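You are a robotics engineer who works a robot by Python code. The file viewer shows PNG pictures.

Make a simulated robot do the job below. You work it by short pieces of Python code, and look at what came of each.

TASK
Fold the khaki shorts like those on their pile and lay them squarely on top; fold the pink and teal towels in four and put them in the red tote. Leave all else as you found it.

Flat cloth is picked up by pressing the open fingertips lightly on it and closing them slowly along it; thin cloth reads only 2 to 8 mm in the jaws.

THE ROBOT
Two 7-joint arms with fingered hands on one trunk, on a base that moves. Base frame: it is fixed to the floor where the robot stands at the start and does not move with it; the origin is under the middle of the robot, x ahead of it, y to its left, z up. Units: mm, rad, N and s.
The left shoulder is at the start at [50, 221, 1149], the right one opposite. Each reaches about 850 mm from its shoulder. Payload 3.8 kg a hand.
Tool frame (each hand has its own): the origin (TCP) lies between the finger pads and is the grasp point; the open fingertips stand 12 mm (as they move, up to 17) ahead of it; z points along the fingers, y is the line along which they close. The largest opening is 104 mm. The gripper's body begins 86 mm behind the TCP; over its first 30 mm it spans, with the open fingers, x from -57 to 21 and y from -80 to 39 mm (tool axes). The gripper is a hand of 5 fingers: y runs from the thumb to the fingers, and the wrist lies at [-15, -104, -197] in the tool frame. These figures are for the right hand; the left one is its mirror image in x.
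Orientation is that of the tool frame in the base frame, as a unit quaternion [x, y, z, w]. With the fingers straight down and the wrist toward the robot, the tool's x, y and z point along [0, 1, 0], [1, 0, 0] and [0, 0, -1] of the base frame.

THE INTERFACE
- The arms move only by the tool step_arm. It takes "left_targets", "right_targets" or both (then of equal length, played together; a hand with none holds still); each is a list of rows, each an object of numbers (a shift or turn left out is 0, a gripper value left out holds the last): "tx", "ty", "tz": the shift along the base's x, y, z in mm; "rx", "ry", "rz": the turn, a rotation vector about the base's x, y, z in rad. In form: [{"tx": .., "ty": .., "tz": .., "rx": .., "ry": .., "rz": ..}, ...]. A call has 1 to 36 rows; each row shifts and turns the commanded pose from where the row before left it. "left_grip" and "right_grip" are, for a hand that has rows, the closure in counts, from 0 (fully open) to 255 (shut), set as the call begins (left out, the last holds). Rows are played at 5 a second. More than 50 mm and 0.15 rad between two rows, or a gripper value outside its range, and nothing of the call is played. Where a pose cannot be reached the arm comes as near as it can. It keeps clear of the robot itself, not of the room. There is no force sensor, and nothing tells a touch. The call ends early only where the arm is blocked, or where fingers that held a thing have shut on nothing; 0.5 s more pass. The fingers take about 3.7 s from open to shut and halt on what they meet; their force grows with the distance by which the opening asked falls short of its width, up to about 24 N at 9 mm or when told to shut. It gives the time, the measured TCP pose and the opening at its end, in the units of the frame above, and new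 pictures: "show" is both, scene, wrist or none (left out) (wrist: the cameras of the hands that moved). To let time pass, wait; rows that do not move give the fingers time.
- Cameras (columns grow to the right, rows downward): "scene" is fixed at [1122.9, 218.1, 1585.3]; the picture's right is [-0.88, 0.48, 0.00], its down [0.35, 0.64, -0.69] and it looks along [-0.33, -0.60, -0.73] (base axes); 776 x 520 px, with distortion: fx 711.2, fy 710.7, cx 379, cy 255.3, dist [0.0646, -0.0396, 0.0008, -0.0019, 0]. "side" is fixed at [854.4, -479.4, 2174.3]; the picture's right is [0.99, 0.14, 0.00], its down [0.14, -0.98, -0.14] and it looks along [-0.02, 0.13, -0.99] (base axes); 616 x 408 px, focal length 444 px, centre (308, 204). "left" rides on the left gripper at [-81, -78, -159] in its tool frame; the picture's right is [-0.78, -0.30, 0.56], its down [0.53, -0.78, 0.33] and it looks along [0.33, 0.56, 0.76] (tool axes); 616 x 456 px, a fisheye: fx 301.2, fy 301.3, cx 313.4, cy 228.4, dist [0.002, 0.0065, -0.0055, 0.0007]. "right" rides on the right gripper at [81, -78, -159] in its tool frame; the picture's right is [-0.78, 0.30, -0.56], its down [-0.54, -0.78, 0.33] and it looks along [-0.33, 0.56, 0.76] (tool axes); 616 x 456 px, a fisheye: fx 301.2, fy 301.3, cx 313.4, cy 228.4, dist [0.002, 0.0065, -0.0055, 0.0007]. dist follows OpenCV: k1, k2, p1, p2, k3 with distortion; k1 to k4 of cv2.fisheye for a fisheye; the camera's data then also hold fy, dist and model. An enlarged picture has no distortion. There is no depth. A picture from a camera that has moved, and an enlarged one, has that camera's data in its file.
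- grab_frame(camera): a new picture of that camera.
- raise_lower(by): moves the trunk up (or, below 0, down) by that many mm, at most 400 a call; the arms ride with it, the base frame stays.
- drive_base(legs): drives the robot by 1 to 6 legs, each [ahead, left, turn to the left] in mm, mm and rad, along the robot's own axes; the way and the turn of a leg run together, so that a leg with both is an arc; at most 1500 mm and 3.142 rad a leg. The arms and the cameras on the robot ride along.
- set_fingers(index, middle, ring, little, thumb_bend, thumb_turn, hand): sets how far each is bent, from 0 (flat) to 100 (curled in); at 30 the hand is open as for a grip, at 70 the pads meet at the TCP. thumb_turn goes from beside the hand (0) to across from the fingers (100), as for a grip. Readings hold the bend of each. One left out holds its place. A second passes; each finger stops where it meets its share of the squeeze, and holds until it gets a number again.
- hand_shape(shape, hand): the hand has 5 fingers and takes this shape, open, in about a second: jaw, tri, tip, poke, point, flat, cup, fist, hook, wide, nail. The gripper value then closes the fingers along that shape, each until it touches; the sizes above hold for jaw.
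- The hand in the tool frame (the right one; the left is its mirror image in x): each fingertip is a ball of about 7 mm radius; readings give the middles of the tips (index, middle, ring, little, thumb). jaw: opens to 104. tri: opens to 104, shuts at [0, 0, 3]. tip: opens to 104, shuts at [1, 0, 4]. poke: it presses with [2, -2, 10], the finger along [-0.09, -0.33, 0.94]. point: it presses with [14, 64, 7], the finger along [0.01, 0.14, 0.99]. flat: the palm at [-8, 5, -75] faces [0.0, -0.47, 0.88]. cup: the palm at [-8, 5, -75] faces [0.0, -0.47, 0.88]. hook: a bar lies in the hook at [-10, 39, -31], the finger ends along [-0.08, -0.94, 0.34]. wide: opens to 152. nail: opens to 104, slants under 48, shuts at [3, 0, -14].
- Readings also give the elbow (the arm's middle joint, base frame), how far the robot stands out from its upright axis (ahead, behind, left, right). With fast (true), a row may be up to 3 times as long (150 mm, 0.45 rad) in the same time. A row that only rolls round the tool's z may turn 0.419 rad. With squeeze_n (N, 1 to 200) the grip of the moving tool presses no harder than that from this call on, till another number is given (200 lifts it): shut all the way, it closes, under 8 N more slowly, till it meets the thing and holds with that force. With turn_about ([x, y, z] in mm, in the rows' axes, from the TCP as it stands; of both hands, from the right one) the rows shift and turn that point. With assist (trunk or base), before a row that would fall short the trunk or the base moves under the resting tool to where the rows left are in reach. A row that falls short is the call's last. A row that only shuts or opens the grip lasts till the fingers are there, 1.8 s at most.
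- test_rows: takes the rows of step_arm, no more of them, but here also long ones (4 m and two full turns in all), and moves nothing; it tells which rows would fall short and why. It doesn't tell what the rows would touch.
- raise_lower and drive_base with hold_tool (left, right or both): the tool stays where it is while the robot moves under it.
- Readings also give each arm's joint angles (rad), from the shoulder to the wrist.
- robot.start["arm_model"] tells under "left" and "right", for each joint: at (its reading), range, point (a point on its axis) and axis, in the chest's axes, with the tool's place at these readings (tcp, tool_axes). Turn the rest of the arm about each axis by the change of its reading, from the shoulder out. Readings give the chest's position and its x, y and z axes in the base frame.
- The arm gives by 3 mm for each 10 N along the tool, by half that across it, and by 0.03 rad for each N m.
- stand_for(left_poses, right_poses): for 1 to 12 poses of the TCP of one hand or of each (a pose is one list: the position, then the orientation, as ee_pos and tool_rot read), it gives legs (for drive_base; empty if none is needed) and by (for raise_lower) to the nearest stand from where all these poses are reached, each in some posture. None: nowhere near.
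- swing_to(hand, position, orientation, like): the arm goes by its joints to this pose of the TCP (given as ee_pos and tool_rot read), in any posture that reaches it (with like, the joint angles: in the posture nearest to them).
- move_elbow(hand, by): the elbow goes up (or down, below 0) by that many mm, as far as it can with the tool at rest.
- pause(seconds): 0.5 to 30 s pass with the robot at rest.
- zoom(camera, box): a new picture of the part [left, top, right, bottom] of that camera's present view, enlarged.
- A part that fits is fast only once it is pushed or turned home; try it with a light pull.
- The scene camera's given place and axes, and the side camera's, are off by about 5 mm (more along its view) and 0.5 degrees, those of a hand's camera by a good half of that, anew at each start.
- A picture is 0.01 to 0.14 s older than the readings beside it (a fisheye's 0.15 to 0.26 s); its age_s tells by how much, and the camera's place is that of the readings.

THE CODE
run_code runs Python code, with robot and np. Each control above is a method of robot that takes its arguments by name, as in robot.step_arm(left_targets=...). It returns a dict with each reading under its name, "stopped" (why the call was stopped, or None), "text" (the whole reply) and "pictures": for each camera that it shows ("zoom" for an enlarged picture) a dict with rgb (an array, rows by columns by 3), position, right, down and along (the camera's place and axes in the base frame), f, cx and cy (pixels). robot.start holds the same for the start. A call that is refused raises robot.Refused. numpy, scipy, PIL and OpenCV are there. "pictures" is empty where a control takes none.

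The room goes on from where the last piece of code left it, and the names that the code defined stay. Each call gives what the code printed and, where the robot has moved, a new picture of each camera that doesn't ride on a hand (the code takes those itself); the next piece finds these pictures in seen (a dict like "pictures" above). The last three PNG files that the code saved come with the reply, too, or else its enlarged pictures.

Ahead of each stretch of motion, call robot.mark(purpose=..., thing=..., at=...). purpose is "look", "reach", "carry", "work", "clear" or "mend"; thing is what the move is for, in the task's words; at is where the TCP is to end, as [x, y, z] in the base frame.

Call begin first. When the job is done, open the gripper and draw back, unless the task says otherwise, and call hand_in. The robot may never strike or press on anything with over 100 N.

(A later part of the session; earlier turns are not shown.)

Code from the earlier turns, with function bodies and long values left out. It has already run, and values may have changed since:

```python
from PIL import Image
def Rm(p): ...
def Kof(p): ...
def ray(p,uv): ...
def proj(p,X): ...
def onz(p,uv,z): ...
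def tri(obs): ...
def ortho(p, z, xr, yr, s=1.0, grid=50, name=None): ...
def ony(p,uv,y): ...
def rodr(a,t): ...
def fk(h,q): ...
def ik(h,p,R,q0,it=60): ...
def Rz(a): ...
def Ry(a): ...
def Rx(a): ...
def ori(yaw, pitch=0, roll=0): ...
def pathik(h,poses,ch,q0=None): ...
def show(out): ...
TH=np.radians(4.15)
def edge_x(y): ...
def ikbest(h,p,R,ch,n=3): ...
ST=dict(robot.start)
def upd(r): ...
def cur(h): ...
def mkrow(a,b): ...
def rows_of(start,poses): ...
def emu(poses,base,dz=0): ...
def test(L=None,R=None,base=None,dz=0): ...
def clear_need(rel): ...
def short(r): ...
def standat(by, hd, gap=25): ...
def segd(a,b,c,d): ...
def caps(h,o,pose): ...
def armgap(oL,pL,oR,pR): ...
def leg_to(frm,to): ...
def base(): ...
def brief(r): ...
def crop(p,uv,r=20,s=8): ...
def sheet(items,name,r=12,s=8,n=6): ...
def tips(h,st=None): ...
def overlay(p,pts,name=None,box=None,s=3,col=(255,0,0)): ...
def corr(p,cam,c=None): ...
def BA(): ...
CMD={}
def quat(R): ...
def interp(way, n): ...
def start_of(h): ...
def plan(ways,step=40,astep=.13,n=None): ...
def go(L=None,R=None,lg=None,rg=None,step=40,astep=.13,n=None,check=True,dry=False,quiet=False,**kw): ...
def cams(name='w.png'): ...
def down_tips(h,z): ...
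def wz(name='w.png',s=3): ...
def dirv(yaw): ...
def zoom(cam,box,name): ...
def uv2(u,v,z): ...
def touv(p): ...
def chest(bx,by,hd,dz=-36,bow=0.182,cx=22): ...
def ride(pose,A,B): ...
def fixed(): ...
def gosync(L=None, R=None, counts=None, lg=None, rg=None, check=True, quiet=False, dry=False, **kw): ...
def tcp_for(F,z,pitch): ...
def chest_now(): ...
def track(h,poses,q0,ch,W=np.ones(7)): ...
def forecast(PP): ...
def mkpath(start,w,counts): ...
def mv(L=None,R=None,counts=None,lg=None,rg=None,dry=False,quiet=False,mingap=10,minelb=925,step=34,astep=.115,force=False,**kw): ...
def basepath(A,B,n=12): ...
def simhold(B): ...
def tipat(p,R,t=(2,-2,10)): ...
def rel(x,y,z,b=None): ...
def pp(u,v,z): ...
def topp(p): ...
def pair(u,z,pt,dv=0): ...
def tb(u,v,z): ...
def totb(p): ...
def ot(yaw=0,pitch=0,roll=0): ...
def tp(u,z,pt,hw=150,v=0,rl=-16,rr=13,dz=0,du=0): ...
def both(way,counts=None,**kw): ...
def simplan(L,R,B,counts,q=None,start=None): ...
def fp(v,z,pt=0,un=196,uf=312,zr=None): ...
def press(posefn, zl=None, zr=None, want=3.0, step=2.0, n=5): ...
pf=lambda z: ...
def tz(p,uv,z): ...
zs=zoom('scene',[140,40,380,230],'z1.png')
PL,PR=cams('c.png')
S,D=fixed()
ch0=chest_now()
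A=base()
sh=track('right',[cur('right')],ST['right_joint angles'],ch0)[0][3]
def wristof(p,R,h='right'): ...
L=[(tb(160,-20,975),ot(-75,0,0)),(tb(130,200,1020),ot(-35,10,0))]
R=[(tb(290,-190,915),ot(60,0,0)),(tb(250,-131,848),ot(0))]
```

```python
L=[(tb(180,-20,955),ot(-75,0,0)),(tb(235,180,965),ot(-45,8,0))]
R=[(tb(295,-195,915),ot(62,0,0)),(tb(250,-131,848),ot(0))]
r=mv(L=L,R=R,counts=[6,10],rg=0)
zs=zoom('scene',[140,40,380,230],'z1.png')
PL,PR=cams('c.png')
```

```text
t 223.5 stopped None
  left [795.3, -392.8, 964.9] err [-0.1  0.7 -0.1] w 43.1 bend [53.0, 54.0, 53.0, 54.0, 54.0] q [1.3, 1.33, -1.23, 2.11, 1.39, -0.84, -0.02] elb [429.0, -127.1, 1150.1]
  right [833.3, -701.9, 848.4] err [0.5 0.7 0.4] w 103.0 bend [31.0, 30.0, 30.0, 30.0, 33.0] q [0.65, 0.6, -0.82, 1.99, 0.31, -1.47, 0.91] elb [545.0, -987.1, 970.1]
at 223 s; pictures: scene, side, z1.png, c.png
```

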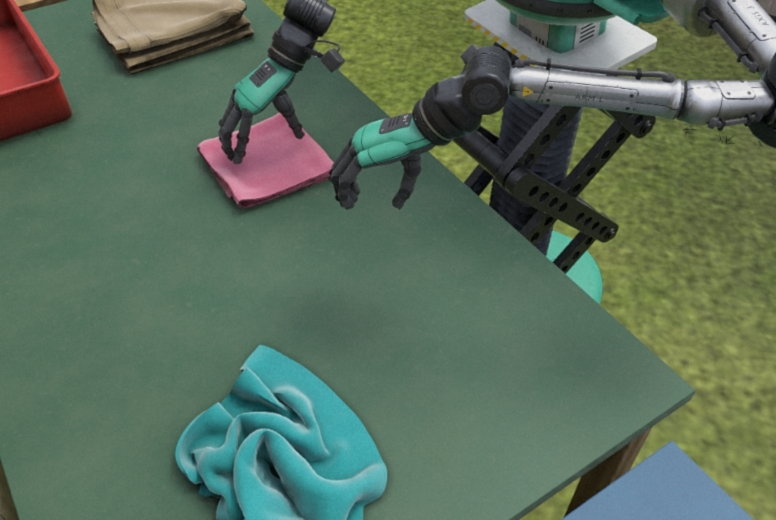

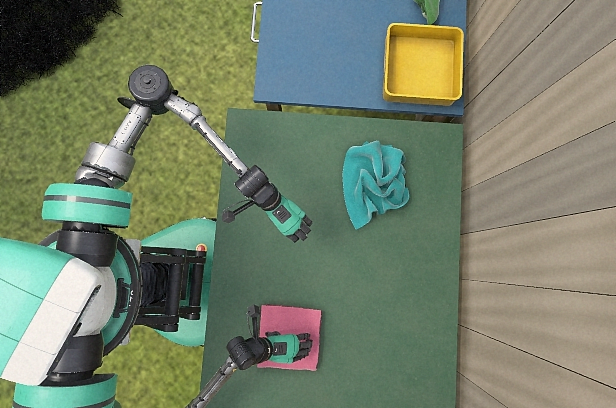

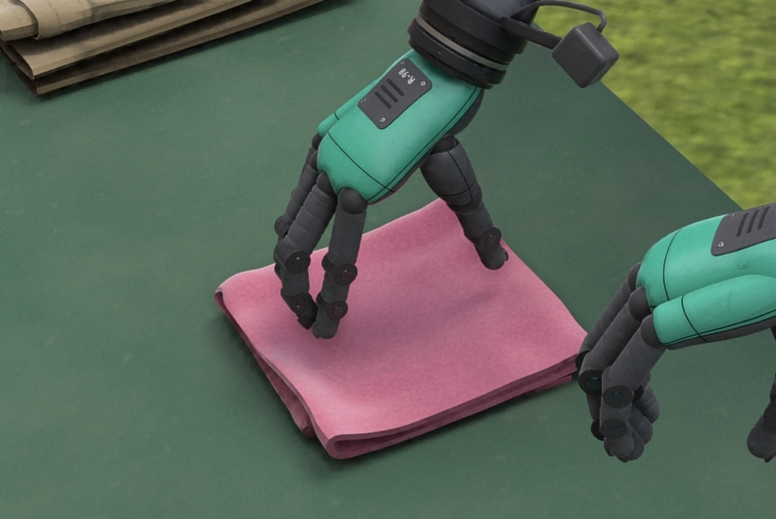

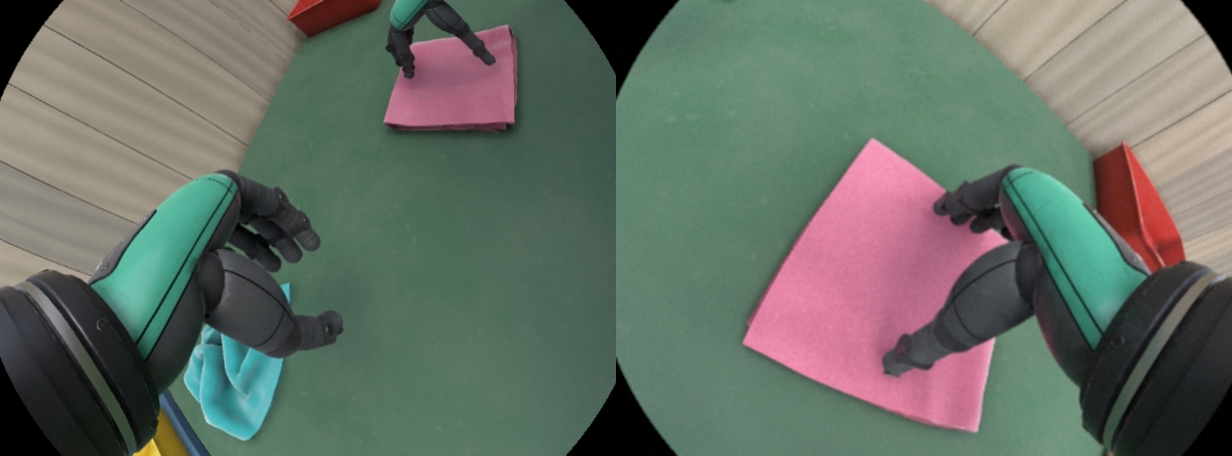

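```python
pf=lambda z:{'right':(tb(254,-131,z['right']),ot(0))}
r=mv(R=[pf({'right':826})['right']],counts=[3])
Z=press(pf,zr=826,want=3.5,step=2.5,n=4);print(Z)
zs=zoom('scene',[140,40,380,230],'z1.png')
zl=zoom('left',[350,0,560,155],'z2.png')
```

```text
t 224.5 stopped None
  right [836.7, -701.6, 826.3] err [-0.1  0.7  0.3] w 103.0 bend [31.0, 30.0, 30.0, 30.0, 33.0] q [0.63, 0.59, -0.84, 1.94, 0.28, -1.41, 0.91] elb [539.9, -985.0, 965.9]
{'right': (823.5, np.float64(824.9))}
{'right': (821.0, np.float64(823.5))}
{'right': np.float64(820.0)}
at 226 s; pictures: scene, side, z1.png, z2.png
```

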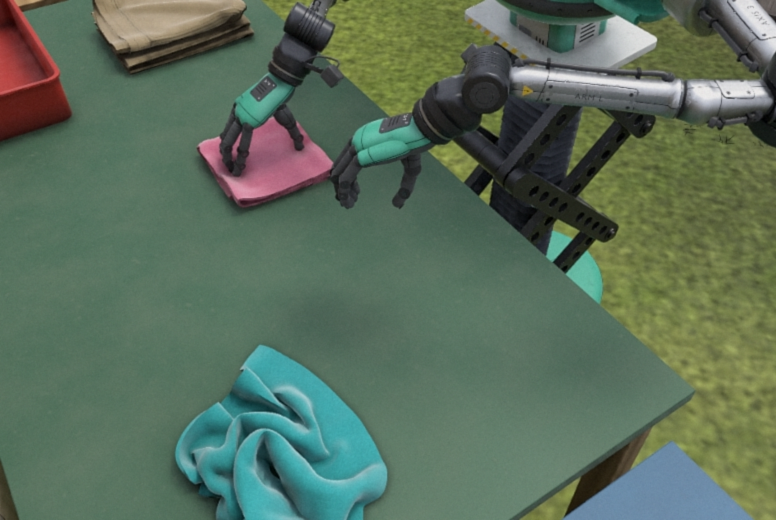

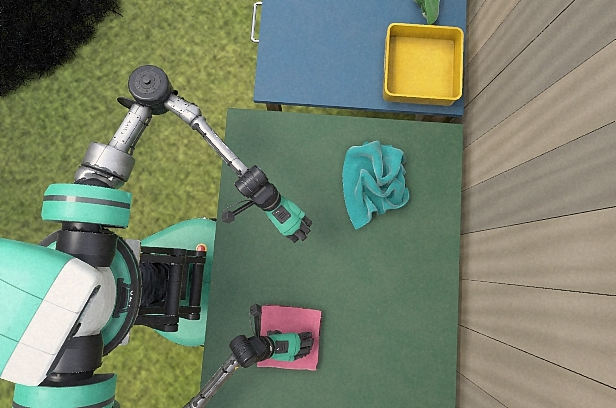

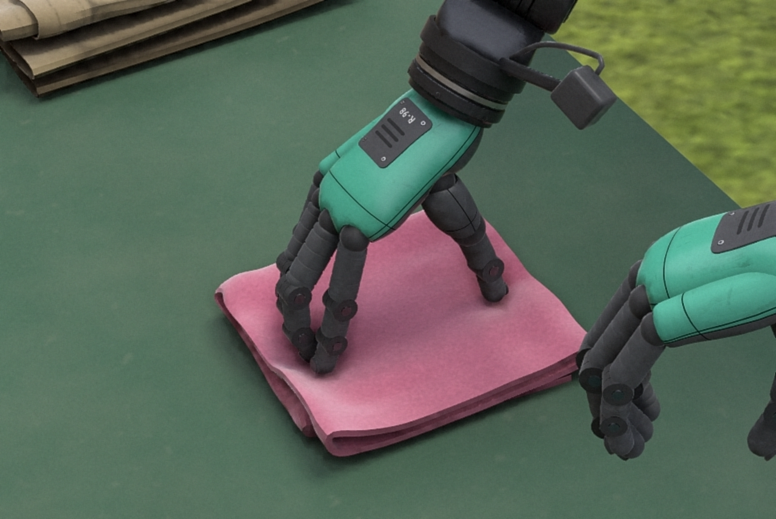

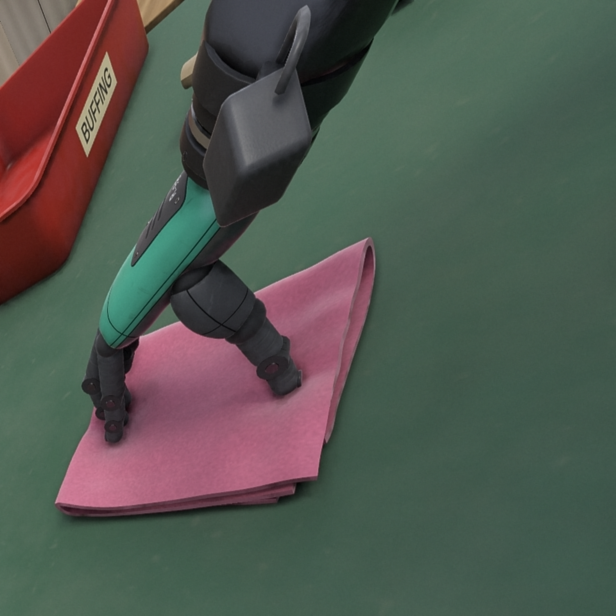

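```python
robot.mark(purpose='reach',thing='pink towel',at=[float(x) for x in tb(254,-131,822)])
r=mv(R=[pf({'right':822})['right']],counts=[8],rg=125)
zs=zoom('scene',[140,40,380,230],'z1.png')
zl=zoom('left',[370,10,540,150],'z2.png')
```

```text
t 228.8 stopped None
  right [837.7, -701.5, 824.6] err [0.9 0.8 2.6] w 36.3 bend [57.0, 56.0, 59.0, 61.0, 56.0] q [0.62, 0.59, -0.84, 1.94, 0.28, -1.4, 0.91] elb [539.9, -985.0, 964.9]
at 229 s; pictures: scene, side, z1.png, z2.png
```

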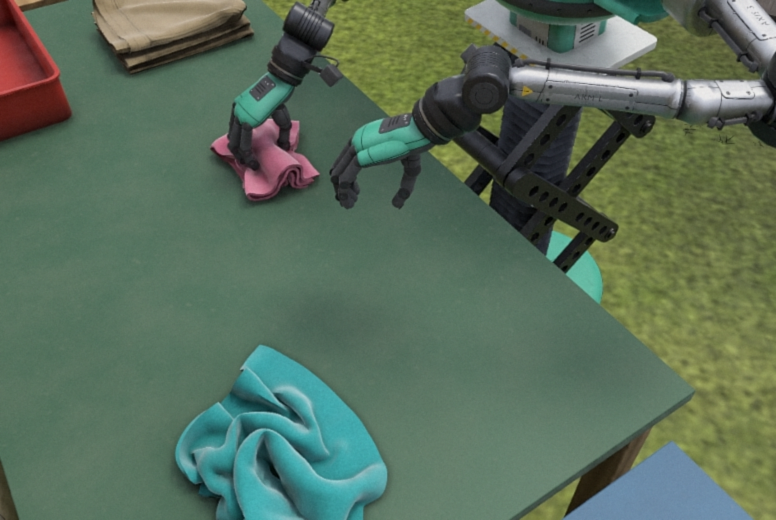

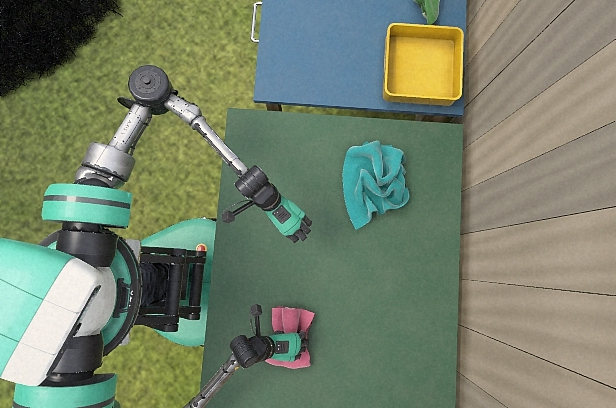

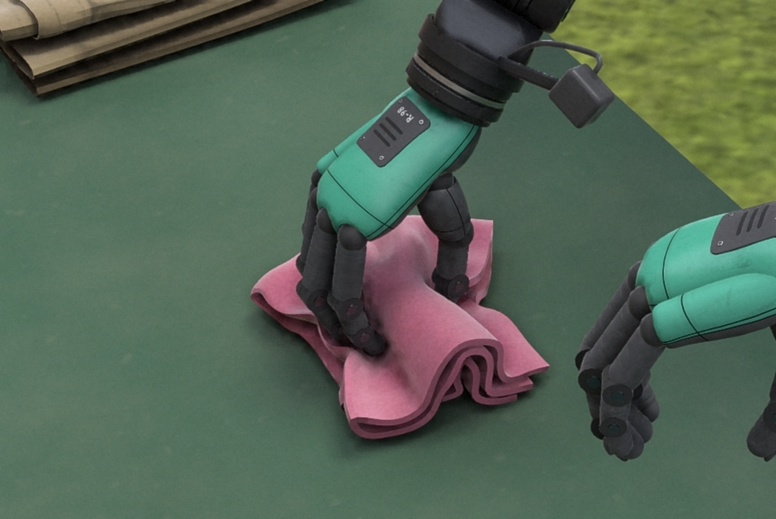

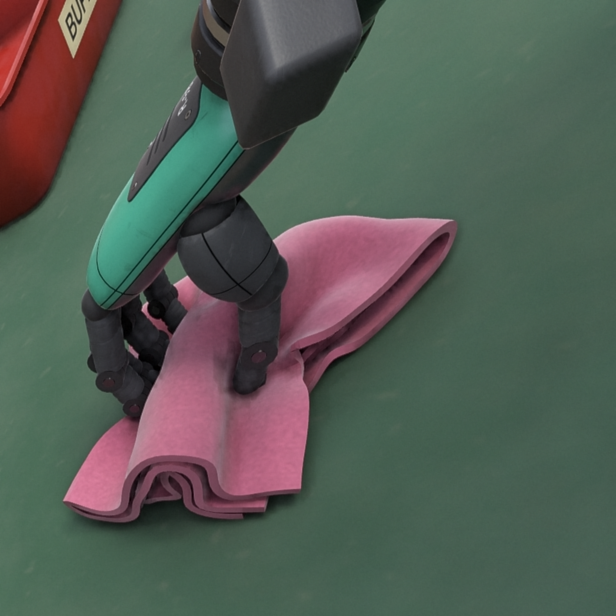

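```python
r=mv(R=[pf({'right':823})['right']],counts=[7],rg=255)
robot.mark(purpose='carry',thing='pink towel',at=[float(x) for x in tb(254,-131,900)])
r=mv(R=[pf({'right':850})['right'],pf({'right':905})['right']],counts=[3,3])
zs=zoom('scene',[140,40,380,230],'z1.png')
zl=zoom('left',[330,0,540,150],'z2.png')
```

```text
t 230.9 stopped None
  right [837.6, -701.5, 824.5] err [0.8 0.8 1.5] w 19.6 bend [61.0, 61.0, 63.0, 66.0, 63.0] q [0.62, 0.59, -0.84, 1.94, 0.28, -1.4, 0.91] elb [538.9, -984.8, 965.1]
t 232.6 stopped None
  right [837.0, -701.6, 904.2] err [ 0.2  0.7 -0.8] w 18.8 bend [62.0, 61.0, 64.0, 67.0, 63.0] q [0.74, 0.58, -0.77, 2.04, 0.4, -1.59, 0.88] elb [564.9, -983.0, 985.0]
at 233 s; pictures: scene, side, z1.png, z2.png
```

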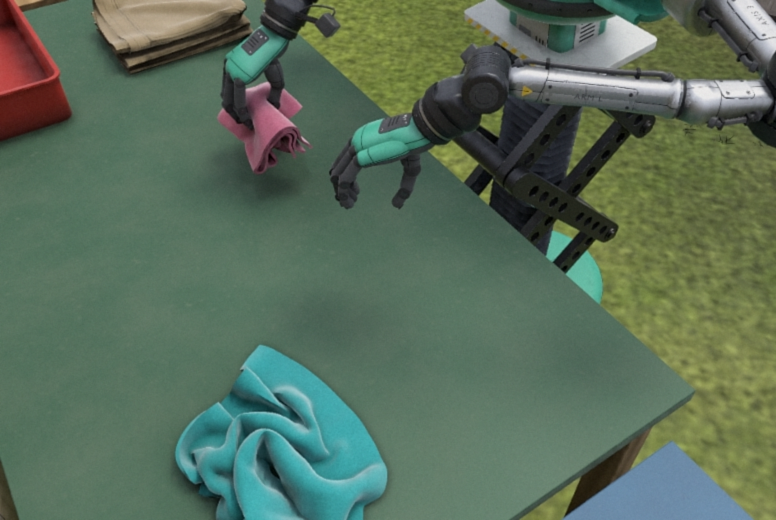

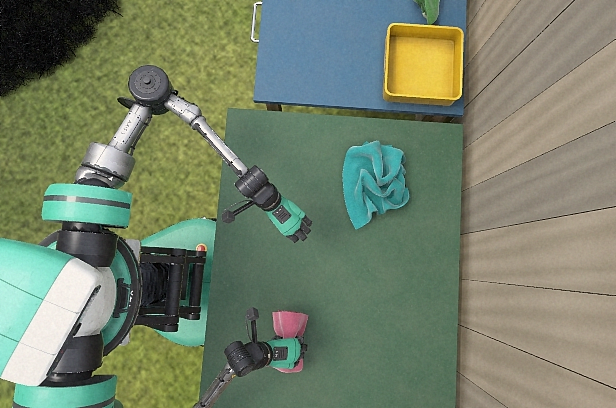

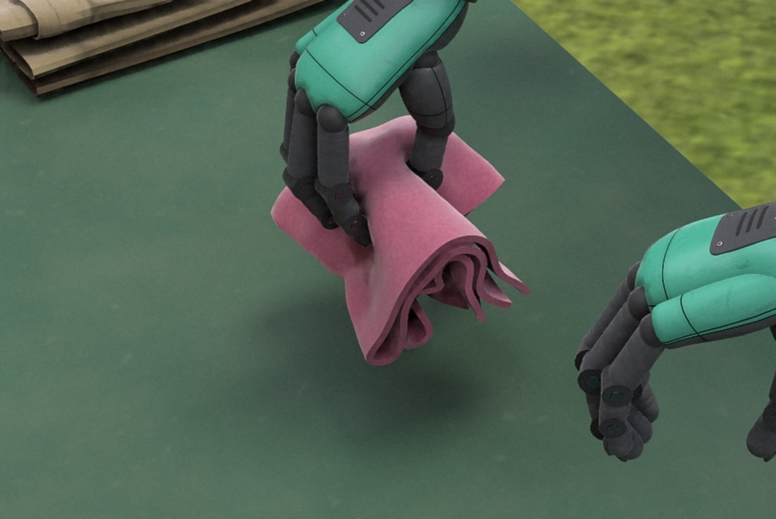

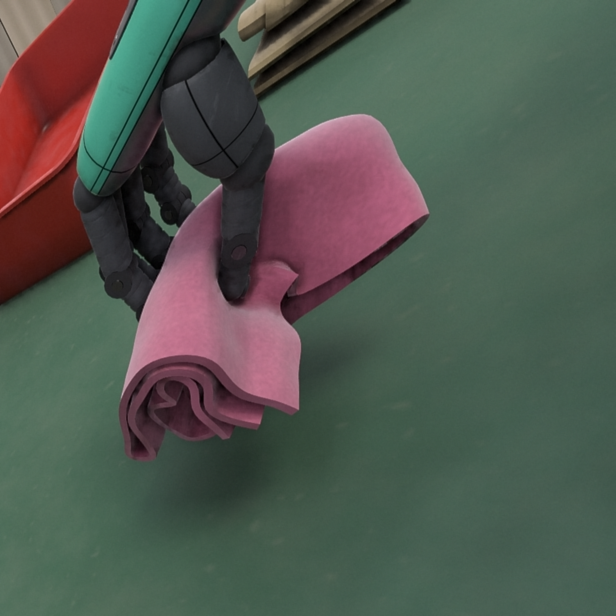

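```python
print({k:ST[k] for k in ST if 'stand' in k or 'out' in k})
A=base();B=standat(-1195,37,27);print(B,leg_to(A,B))
# pose above the tote, brought back to the present stand
pre=ride((tb(470,-715,990),ot(0,8)),B,A);print(totb(pre[0]),pre[0])
PP,O=mv(R=[(tb(290,-170,965),ot(-12,3)),pre],counts=[3,7],dry=True)
lg=leg_to(A,B)
for s in np.linspace(0,1,6):
    th=lg[2]*s;d=Rz(A[2])@Rz(th/2)@np.array([lg[0]*s,lg[1]*s,0])*np.sinc(th/2/np.pi);C=(A[0]+d[0],A[1]+d[1],A[2]+th)
    print(np.round(C,2),'gap',round(edge_x(C[1])-C[0]-clear_need(C[2]-TH)),'R',totb(ride(pre,A,C)[0]).round(),'L',totb(ride(cur('left'),A,C)[0]).round())
```

```text
{'stands out': [560.0, 360.0, 570.0, 440.0], "left joints allow a turn about the tool's z of": [3.142, -2.618], "right joints allow a turn about the tool's z of": [0.698, -3.84]}
(np.float64(375.82901440642684), -1195, np.float64(0.7182029871956667)) [-176.14955317534944, -545.3557579612988, 0.6532029871956666]
[ 243.2 -558.5] [  857.  -1129.4   990. ]
PLAN [3, 7] every row is in reach gap 184 elbow over table {'right': 993} {'right_targets': (83, 0.07)}
   right [-0.06  1.3   0.33  1.88  0.76 -1.27  0.89] [  423. -1133.  1106.]
[ 331.3 -633.8    0.1] gap 77 R [ 243. -558.] L [235. 180.]
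[ 310.6 -746.4    0.2] gap 91 R [ 280. -601.] L [175. 130.]
[ 304.7 -860.8    0.3] gap 93 R [ 321. -639.] L [123.  73.]
[ 313.7 -975.     0.5] gap 82 R [ 367. -671.] L [78.  9.]
[  337.6 -1087.      0.6] gap 61 R [ 417. -696.] L [ 41. -60.]
[  375.8 -1195.      0.7] gap 28 R [ 470. -715.] L [  15. -133.]
at 233 s; pictures: scene, side
```

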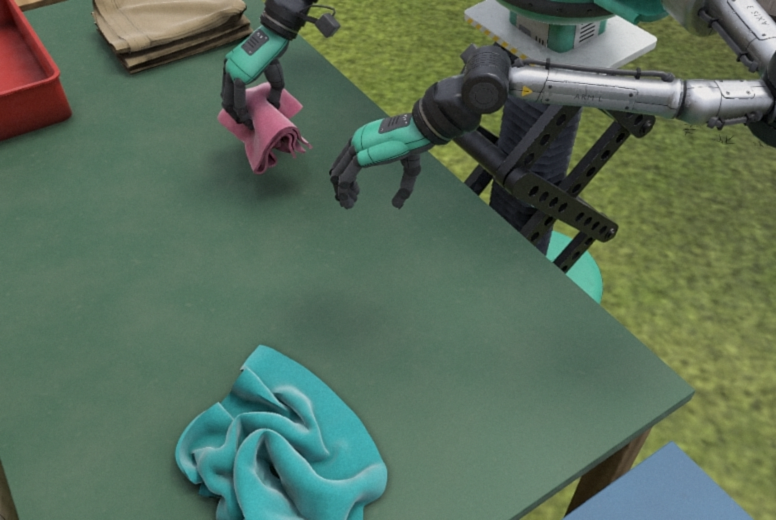

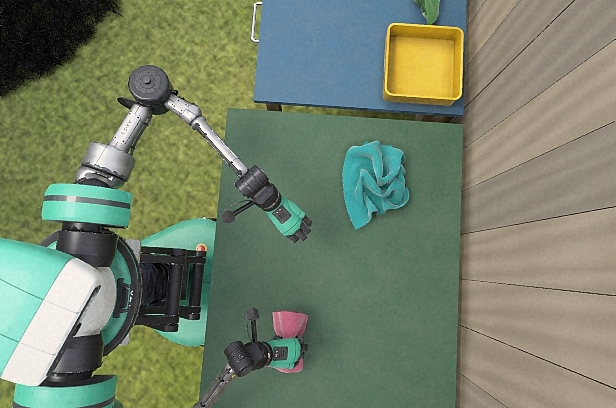

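```python
robot.mark(purpose='carry',thing='pink towel',at=[float(x) for x in tb(600,-725,826)])
r=mv(R=[(tb(262,-190,975),ot(-6,2)),pre],counts=[3,10])
PL,PR=cams('c.png')
```

```text
t 236.6 stopped None
  right [857.2, -1129.8, 988.7] err [ 0.2 -0.4 -1.3] w 16.7 bend [63.0, 61.0, 63.0, 68.0, 63.0] q [0.04, 1.2, 0.3, 1.88, 0.69, -1.34, 0.82] elb [427.9, -1123.9, 1075.9]
at 237 s; pictures: scene, side, c.png
```

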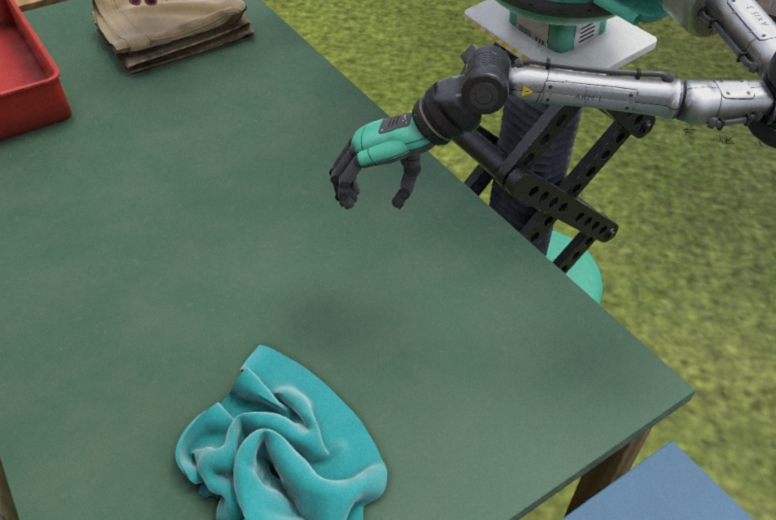

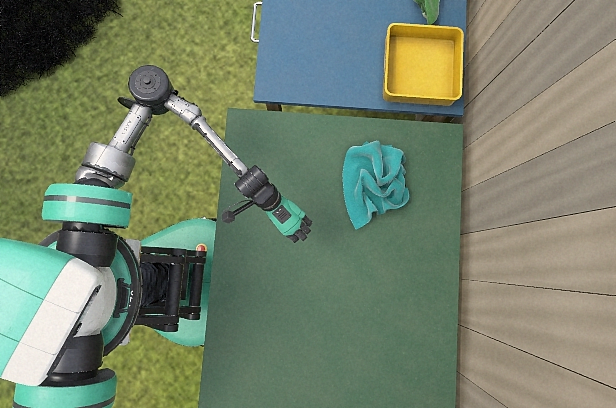

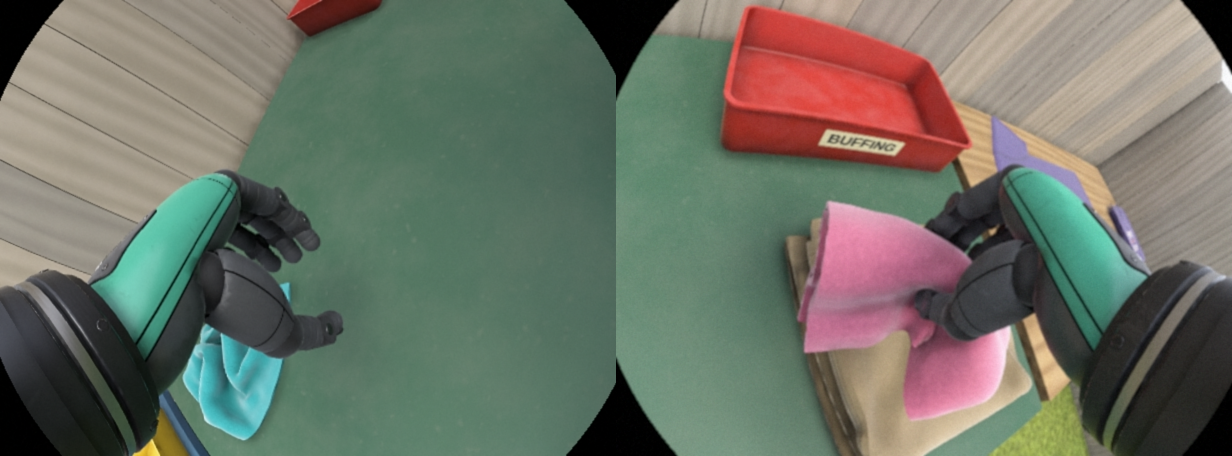

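```python
PR0=PR
print('rim',[tz(PR,(u-616,v),897) for u,v in[(747,6),(724,97),(970,146),(930,60)]])
print('floor',[tz(PR,(u-616,v),809) for u,v in[(742,46),(910,83),(724,148),(940,171)]])
print('wood table',[onz(PR,(u-616,v),805).round() for u,v in[(1046,400),(955,160)]])
r=upd(robot.drive_base(legs=[leg_to(base(),B)]));CMD.clear();print(r['stopped'],base(),totb(cur('right')[0]),r['right_grip_width'])
PL,PR=cams('c.png')
```

```text
rim [array([ 721., -436.]), array([ 485., -435.]), array([ 481., -824.]), array([ 734., -832.])]
floor [array([ 733., -450.]), array([ 753., -845.]), array([ 485., -446.]), array([ 487., -829.])]
wood table [array([[  647., -1494.,   805.]]), array([[ 1165., -1444.,   805.]])]
None (375.1, -1206.7, 0.707) [ 469.2 -736. ] 15.8
at 242 s; pictures: scene, side, c.png
```

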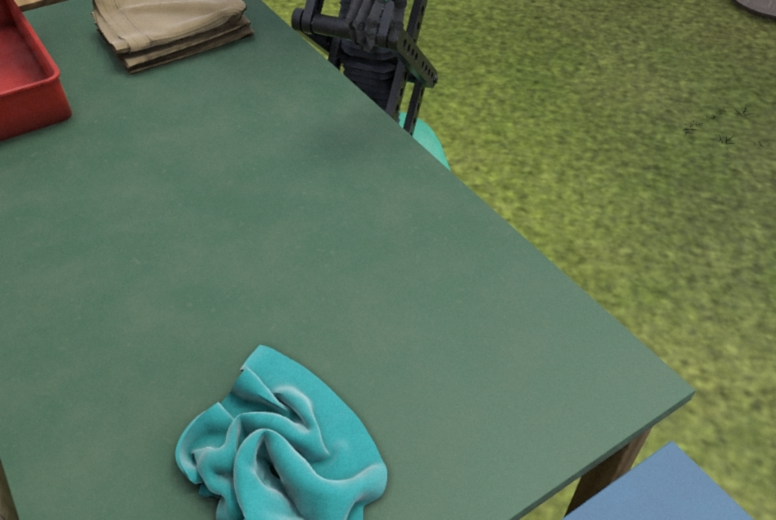

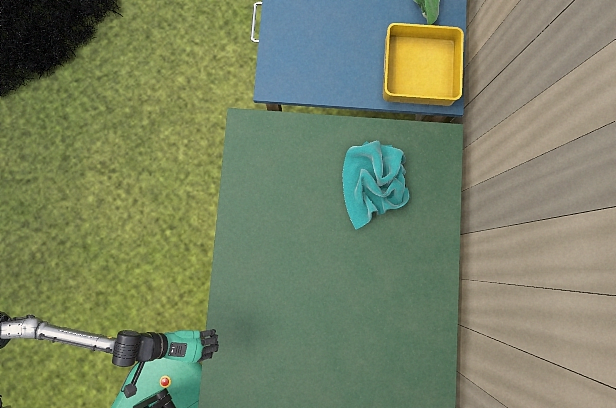

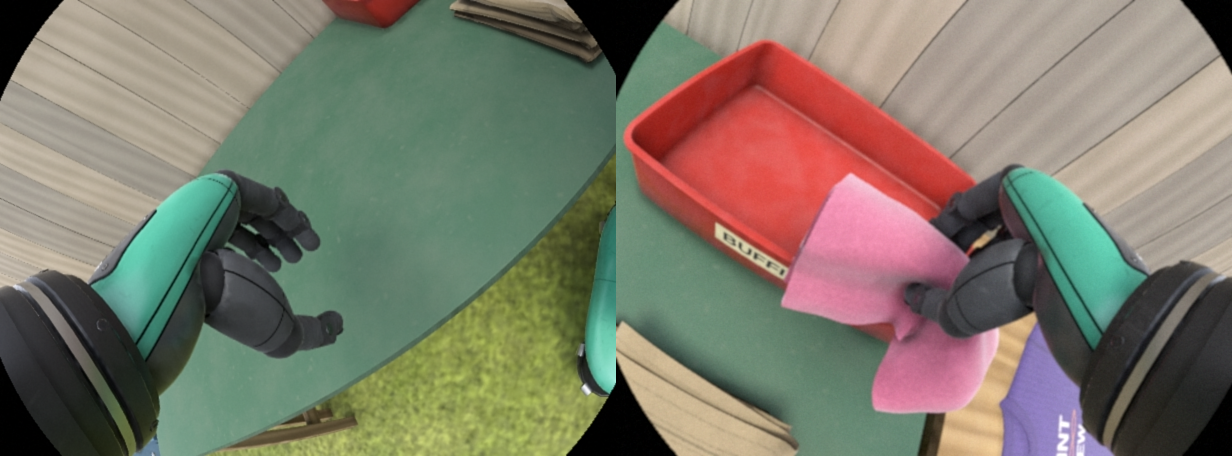

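```python
for nm,obs in [('rim FL',[(PR0,(749-616,7)),(PR,(767-616,41))]),('rim NL',[(PR0,(725-616,97)),(PR,(626-616,137))]),('floor FL',[(PR0,(742-616,46)),(PR,(757-616,84))])]:
    q=tri(obs);print(nm,q,totb(q[0]))
W=[(tb(560,-718,975),ot(0,4)),(tb(603,-716,935),ot(0,1)),(tb(605,-716,852),ot(0,0))]
_=mv(R=W+[(tb(605,-716,820),ot(0,0))],counts=[3,2,4,2],dry=True)
r=mv(R=W,counts=[3,2,4])
PR=corr(robot.grab_frame(camera='right')['pictures']['right'],'right');Image.fromarray(PR['rgb']).resize((1232,912)).save('c.png')
```

```text
rim FL (array([1340.1, -975.5,  889.5]), [array([-0. , -0.3]), array([-0.1,  0.4])]) [ 736.2 -439.9]
rim NL (array([1091.7, -991.6,  890. ]), [array([1. , 3.4]), array([ 0.3, -4.3])]) [ 487.3 -438. ]
floor FL (array([1337.1, -985.2,  810.9]), [array([-0.1, -0.6]), array([-0.1,  0.6])]) [ 732.5 -449.3]
PLAN [3, 2, 4, 2] every row is in reach gap 342 elbow over table {'right': 1051} {'right_targets': (35, 0.03)}
   right [ 0.93  0.79 -0.44  0.74  0.61 -0.92  0.39] [  814. -1383.  1051.]
t 244.3 stopped None
  right [1228.6, -1260.1, 852.3] err [-0.6  0.2  0.3] w 12.0 bend [63.0, 63.0, 68.0, 70.0, 64.0] q [0.92, 0.82, -0.37, 0.84, 0.58, -1.01, 0.39] elb [814.1, -1392.0, 1052.9]
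at 244 s; pictures: scene, side, c.png
```

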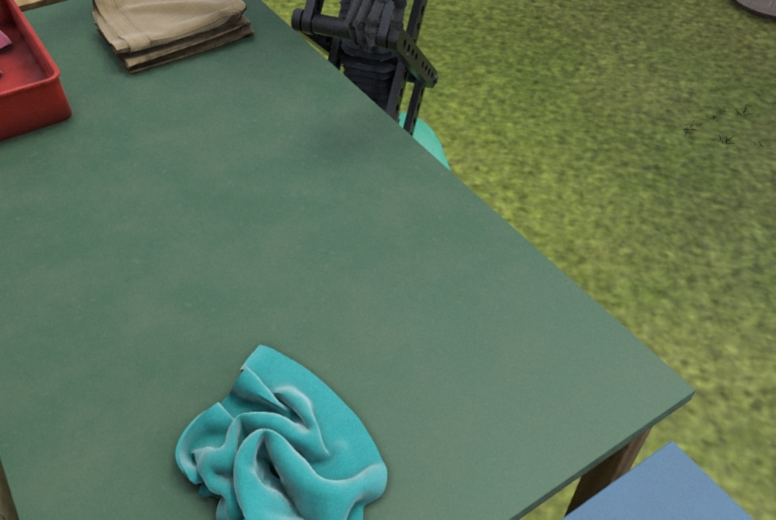

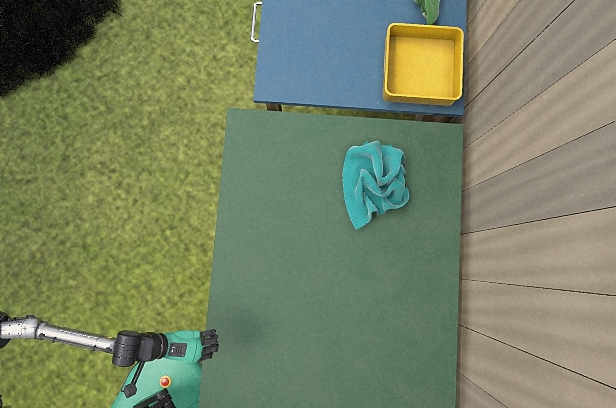

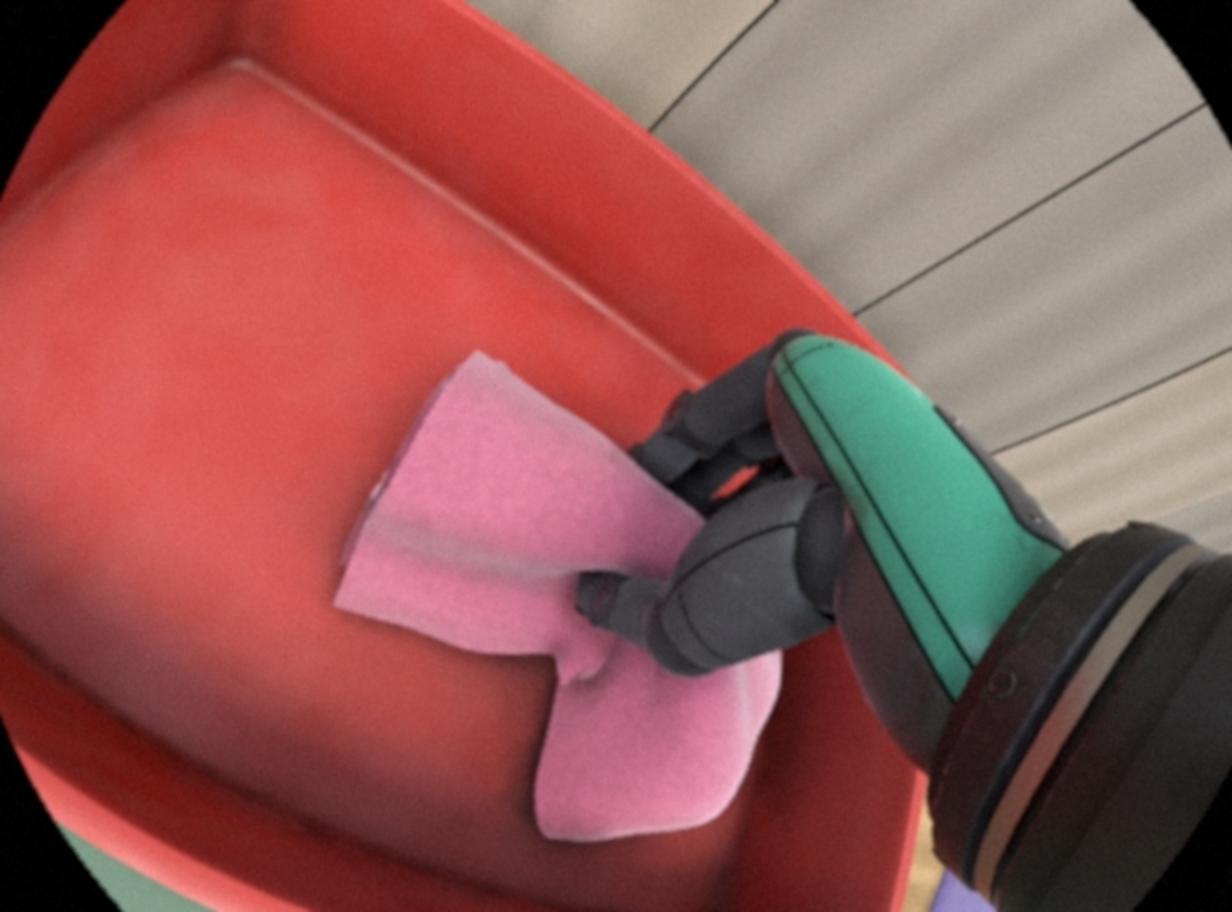

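```python
pf=lambda z:{'right':(tb(605,-716,z['right']),ot(0))}
r=mv(R=[pf({'right':827})['right']],counts=[4])
Z=press(pf,zr=827,want=2.0,step=2.0,n=3);print(Z)
def rc(name='c.png',h='right'):
    P=corr(robot.grab_frame(camera=h)['pictures'][h],h);Image.fromarray(P['rgb']).resize((1232,912),Image.BICUBIC).save(name);return P
PR=rc()
zs=zoom('scene',[0,0,120,140],'z1.png')
```

```text
t 245.8 stopped None
  right [1229.2, -1259.7, 834.8] err [-0.   0.6  7.8] w 12.2 bend [63.0, 63.0, 68.0, 70.0, 64.0] q [0.93, 0.78, -0.38, 0.77, 0.58, -0.96, 0.38] elb [814.0, -1383.0, 1050.1]
{'right': np.float64(832.8)}
at 246 s; pictures: scene, side, c.png, z1.png
```

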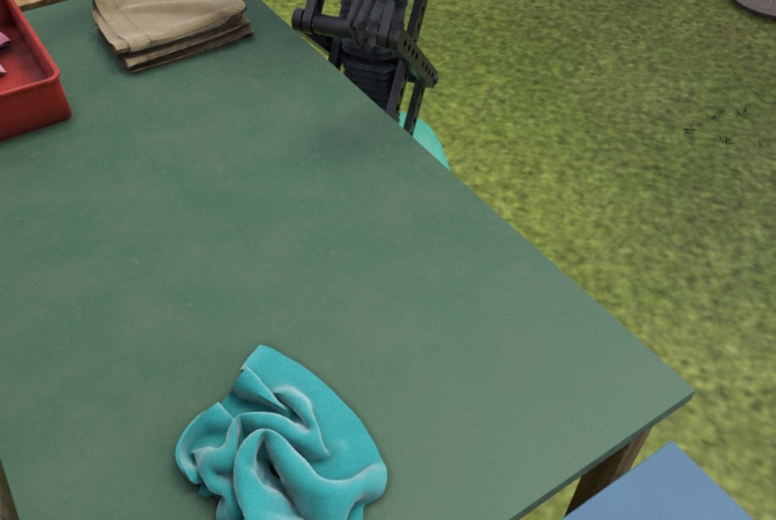

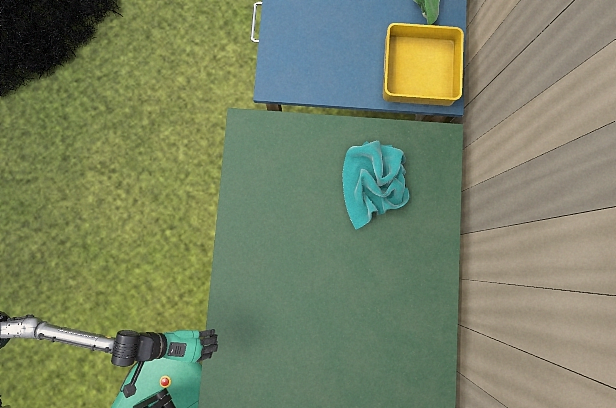

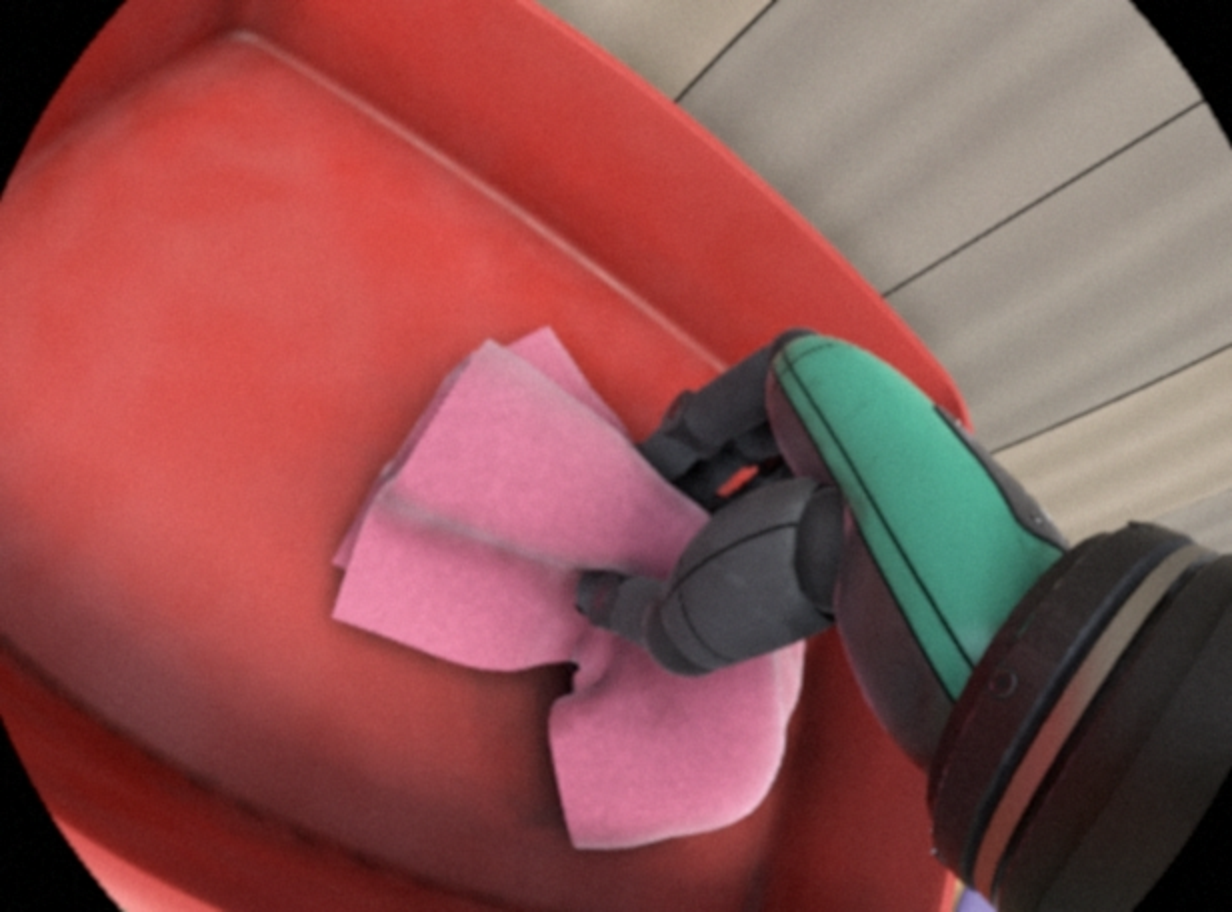

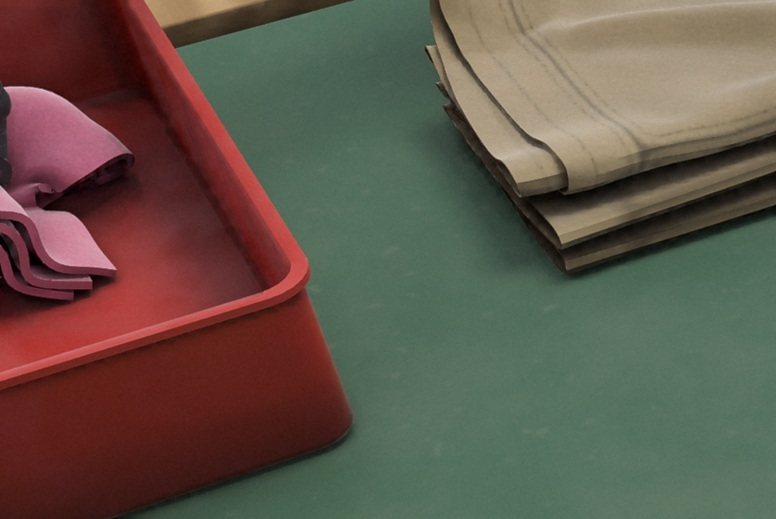

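```python
robot.mark(purpose='work',thing='pink towel',at=[float(x) for x in tb(605,-716,831)])
r=mv(R=[pf({'right':832.5})['right'],pf({'right':831.5})['right']],counts=[1,7],rg=120)
PR=rc()
zs=zoom('scene',[0,0,120,140],'z1.png')
```

```text
t 247.8 stopped None
  right [1229.1, -1259.3, 834.3] err [-0.1  1.   2.8] w 34.2 bend [57.0, 57.0, 59.0, 60.0, 58.0] q [0.93, 0.79, -0.38, 0.78, 0.58, -0.97, 0.38] elb [814.1, -1383.9, 1050.1]
at 248 s; pictures: scene, side, c.png, z1.png
```

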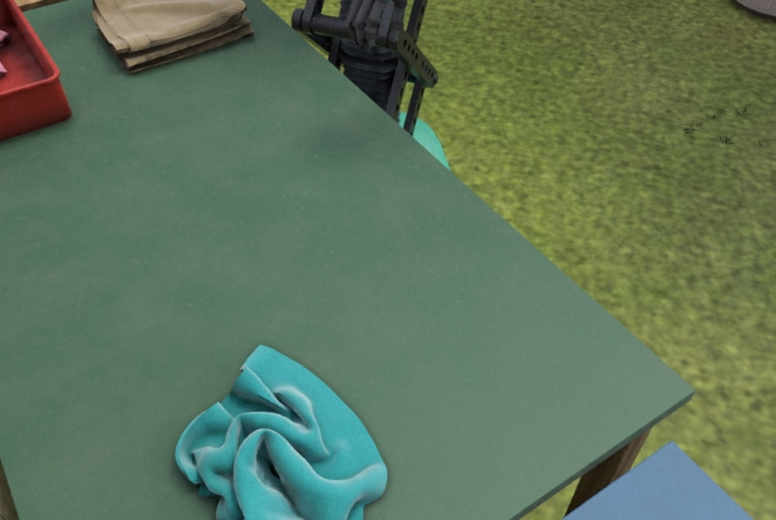

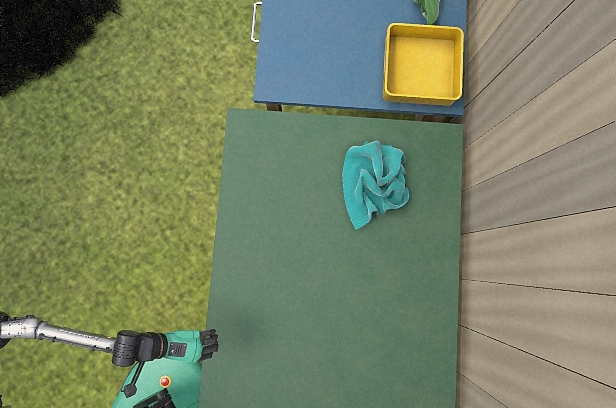

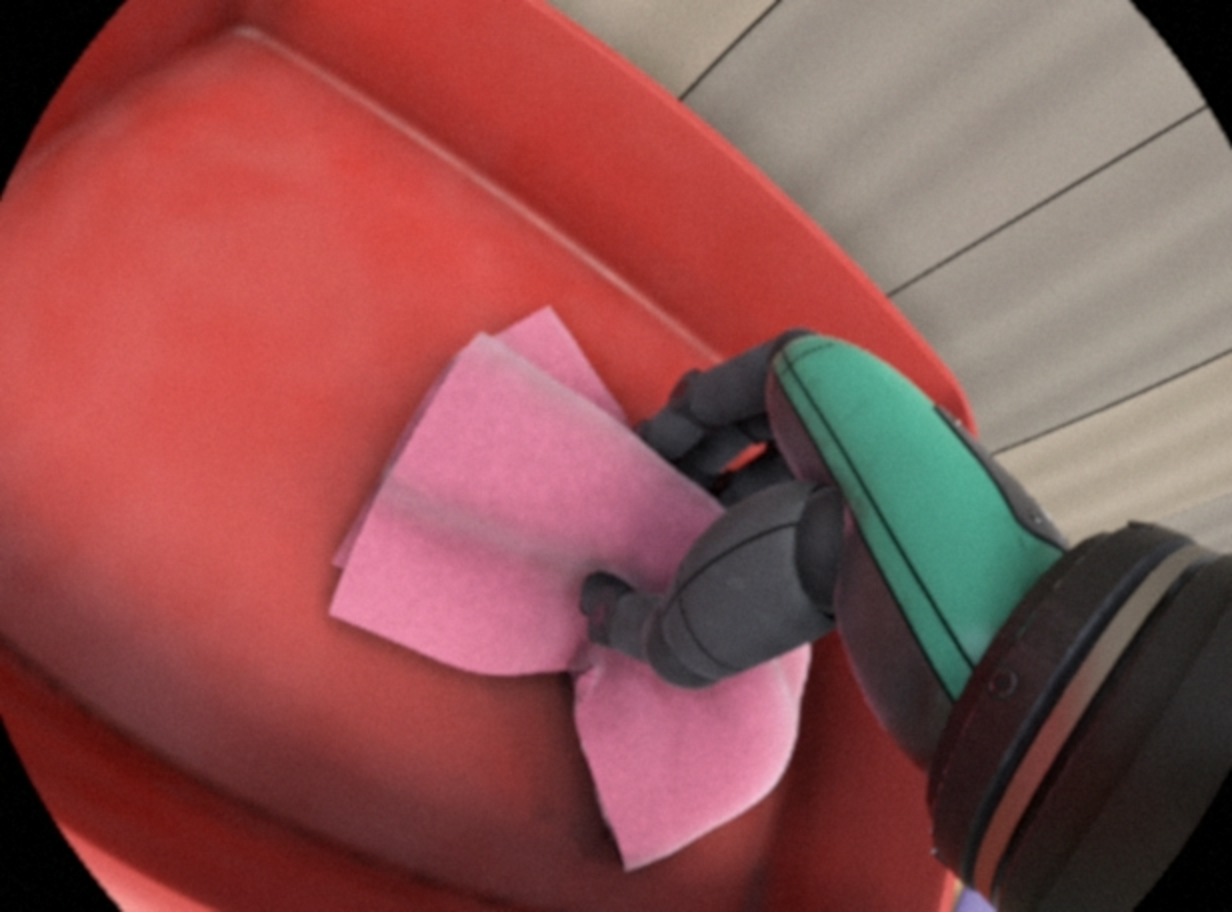

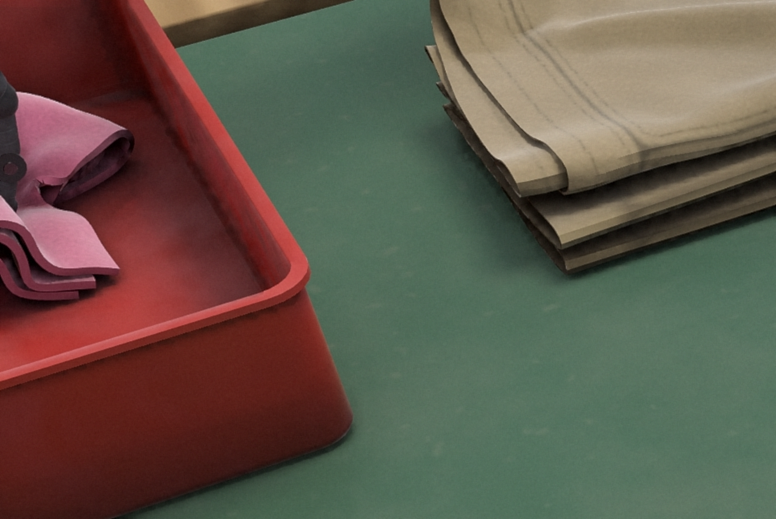

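```python
r=mv(R=[pf({'right':831.5})['right'],pf({'right':829.5})['right']],counts=[4,6],rg=0)
PR=rc()
zs=zoom('scene',[0,0,120,140],'z1.png')
```

```text
t 254.9 stopped None
  right [1227.8, -1258.9, 831.4] err [-1.4  1.4  1.9] w 91.6 bend [31.0, 30.0, 30.0, 31.0, 38.0] q [0.92, 0.78, -0.38, 0.78, 0.58, -0.97, 0.38] elb [813.0, -1383.0, 1049.1]
at 256 s; pictures: scene, side, c.png, z1.png
```

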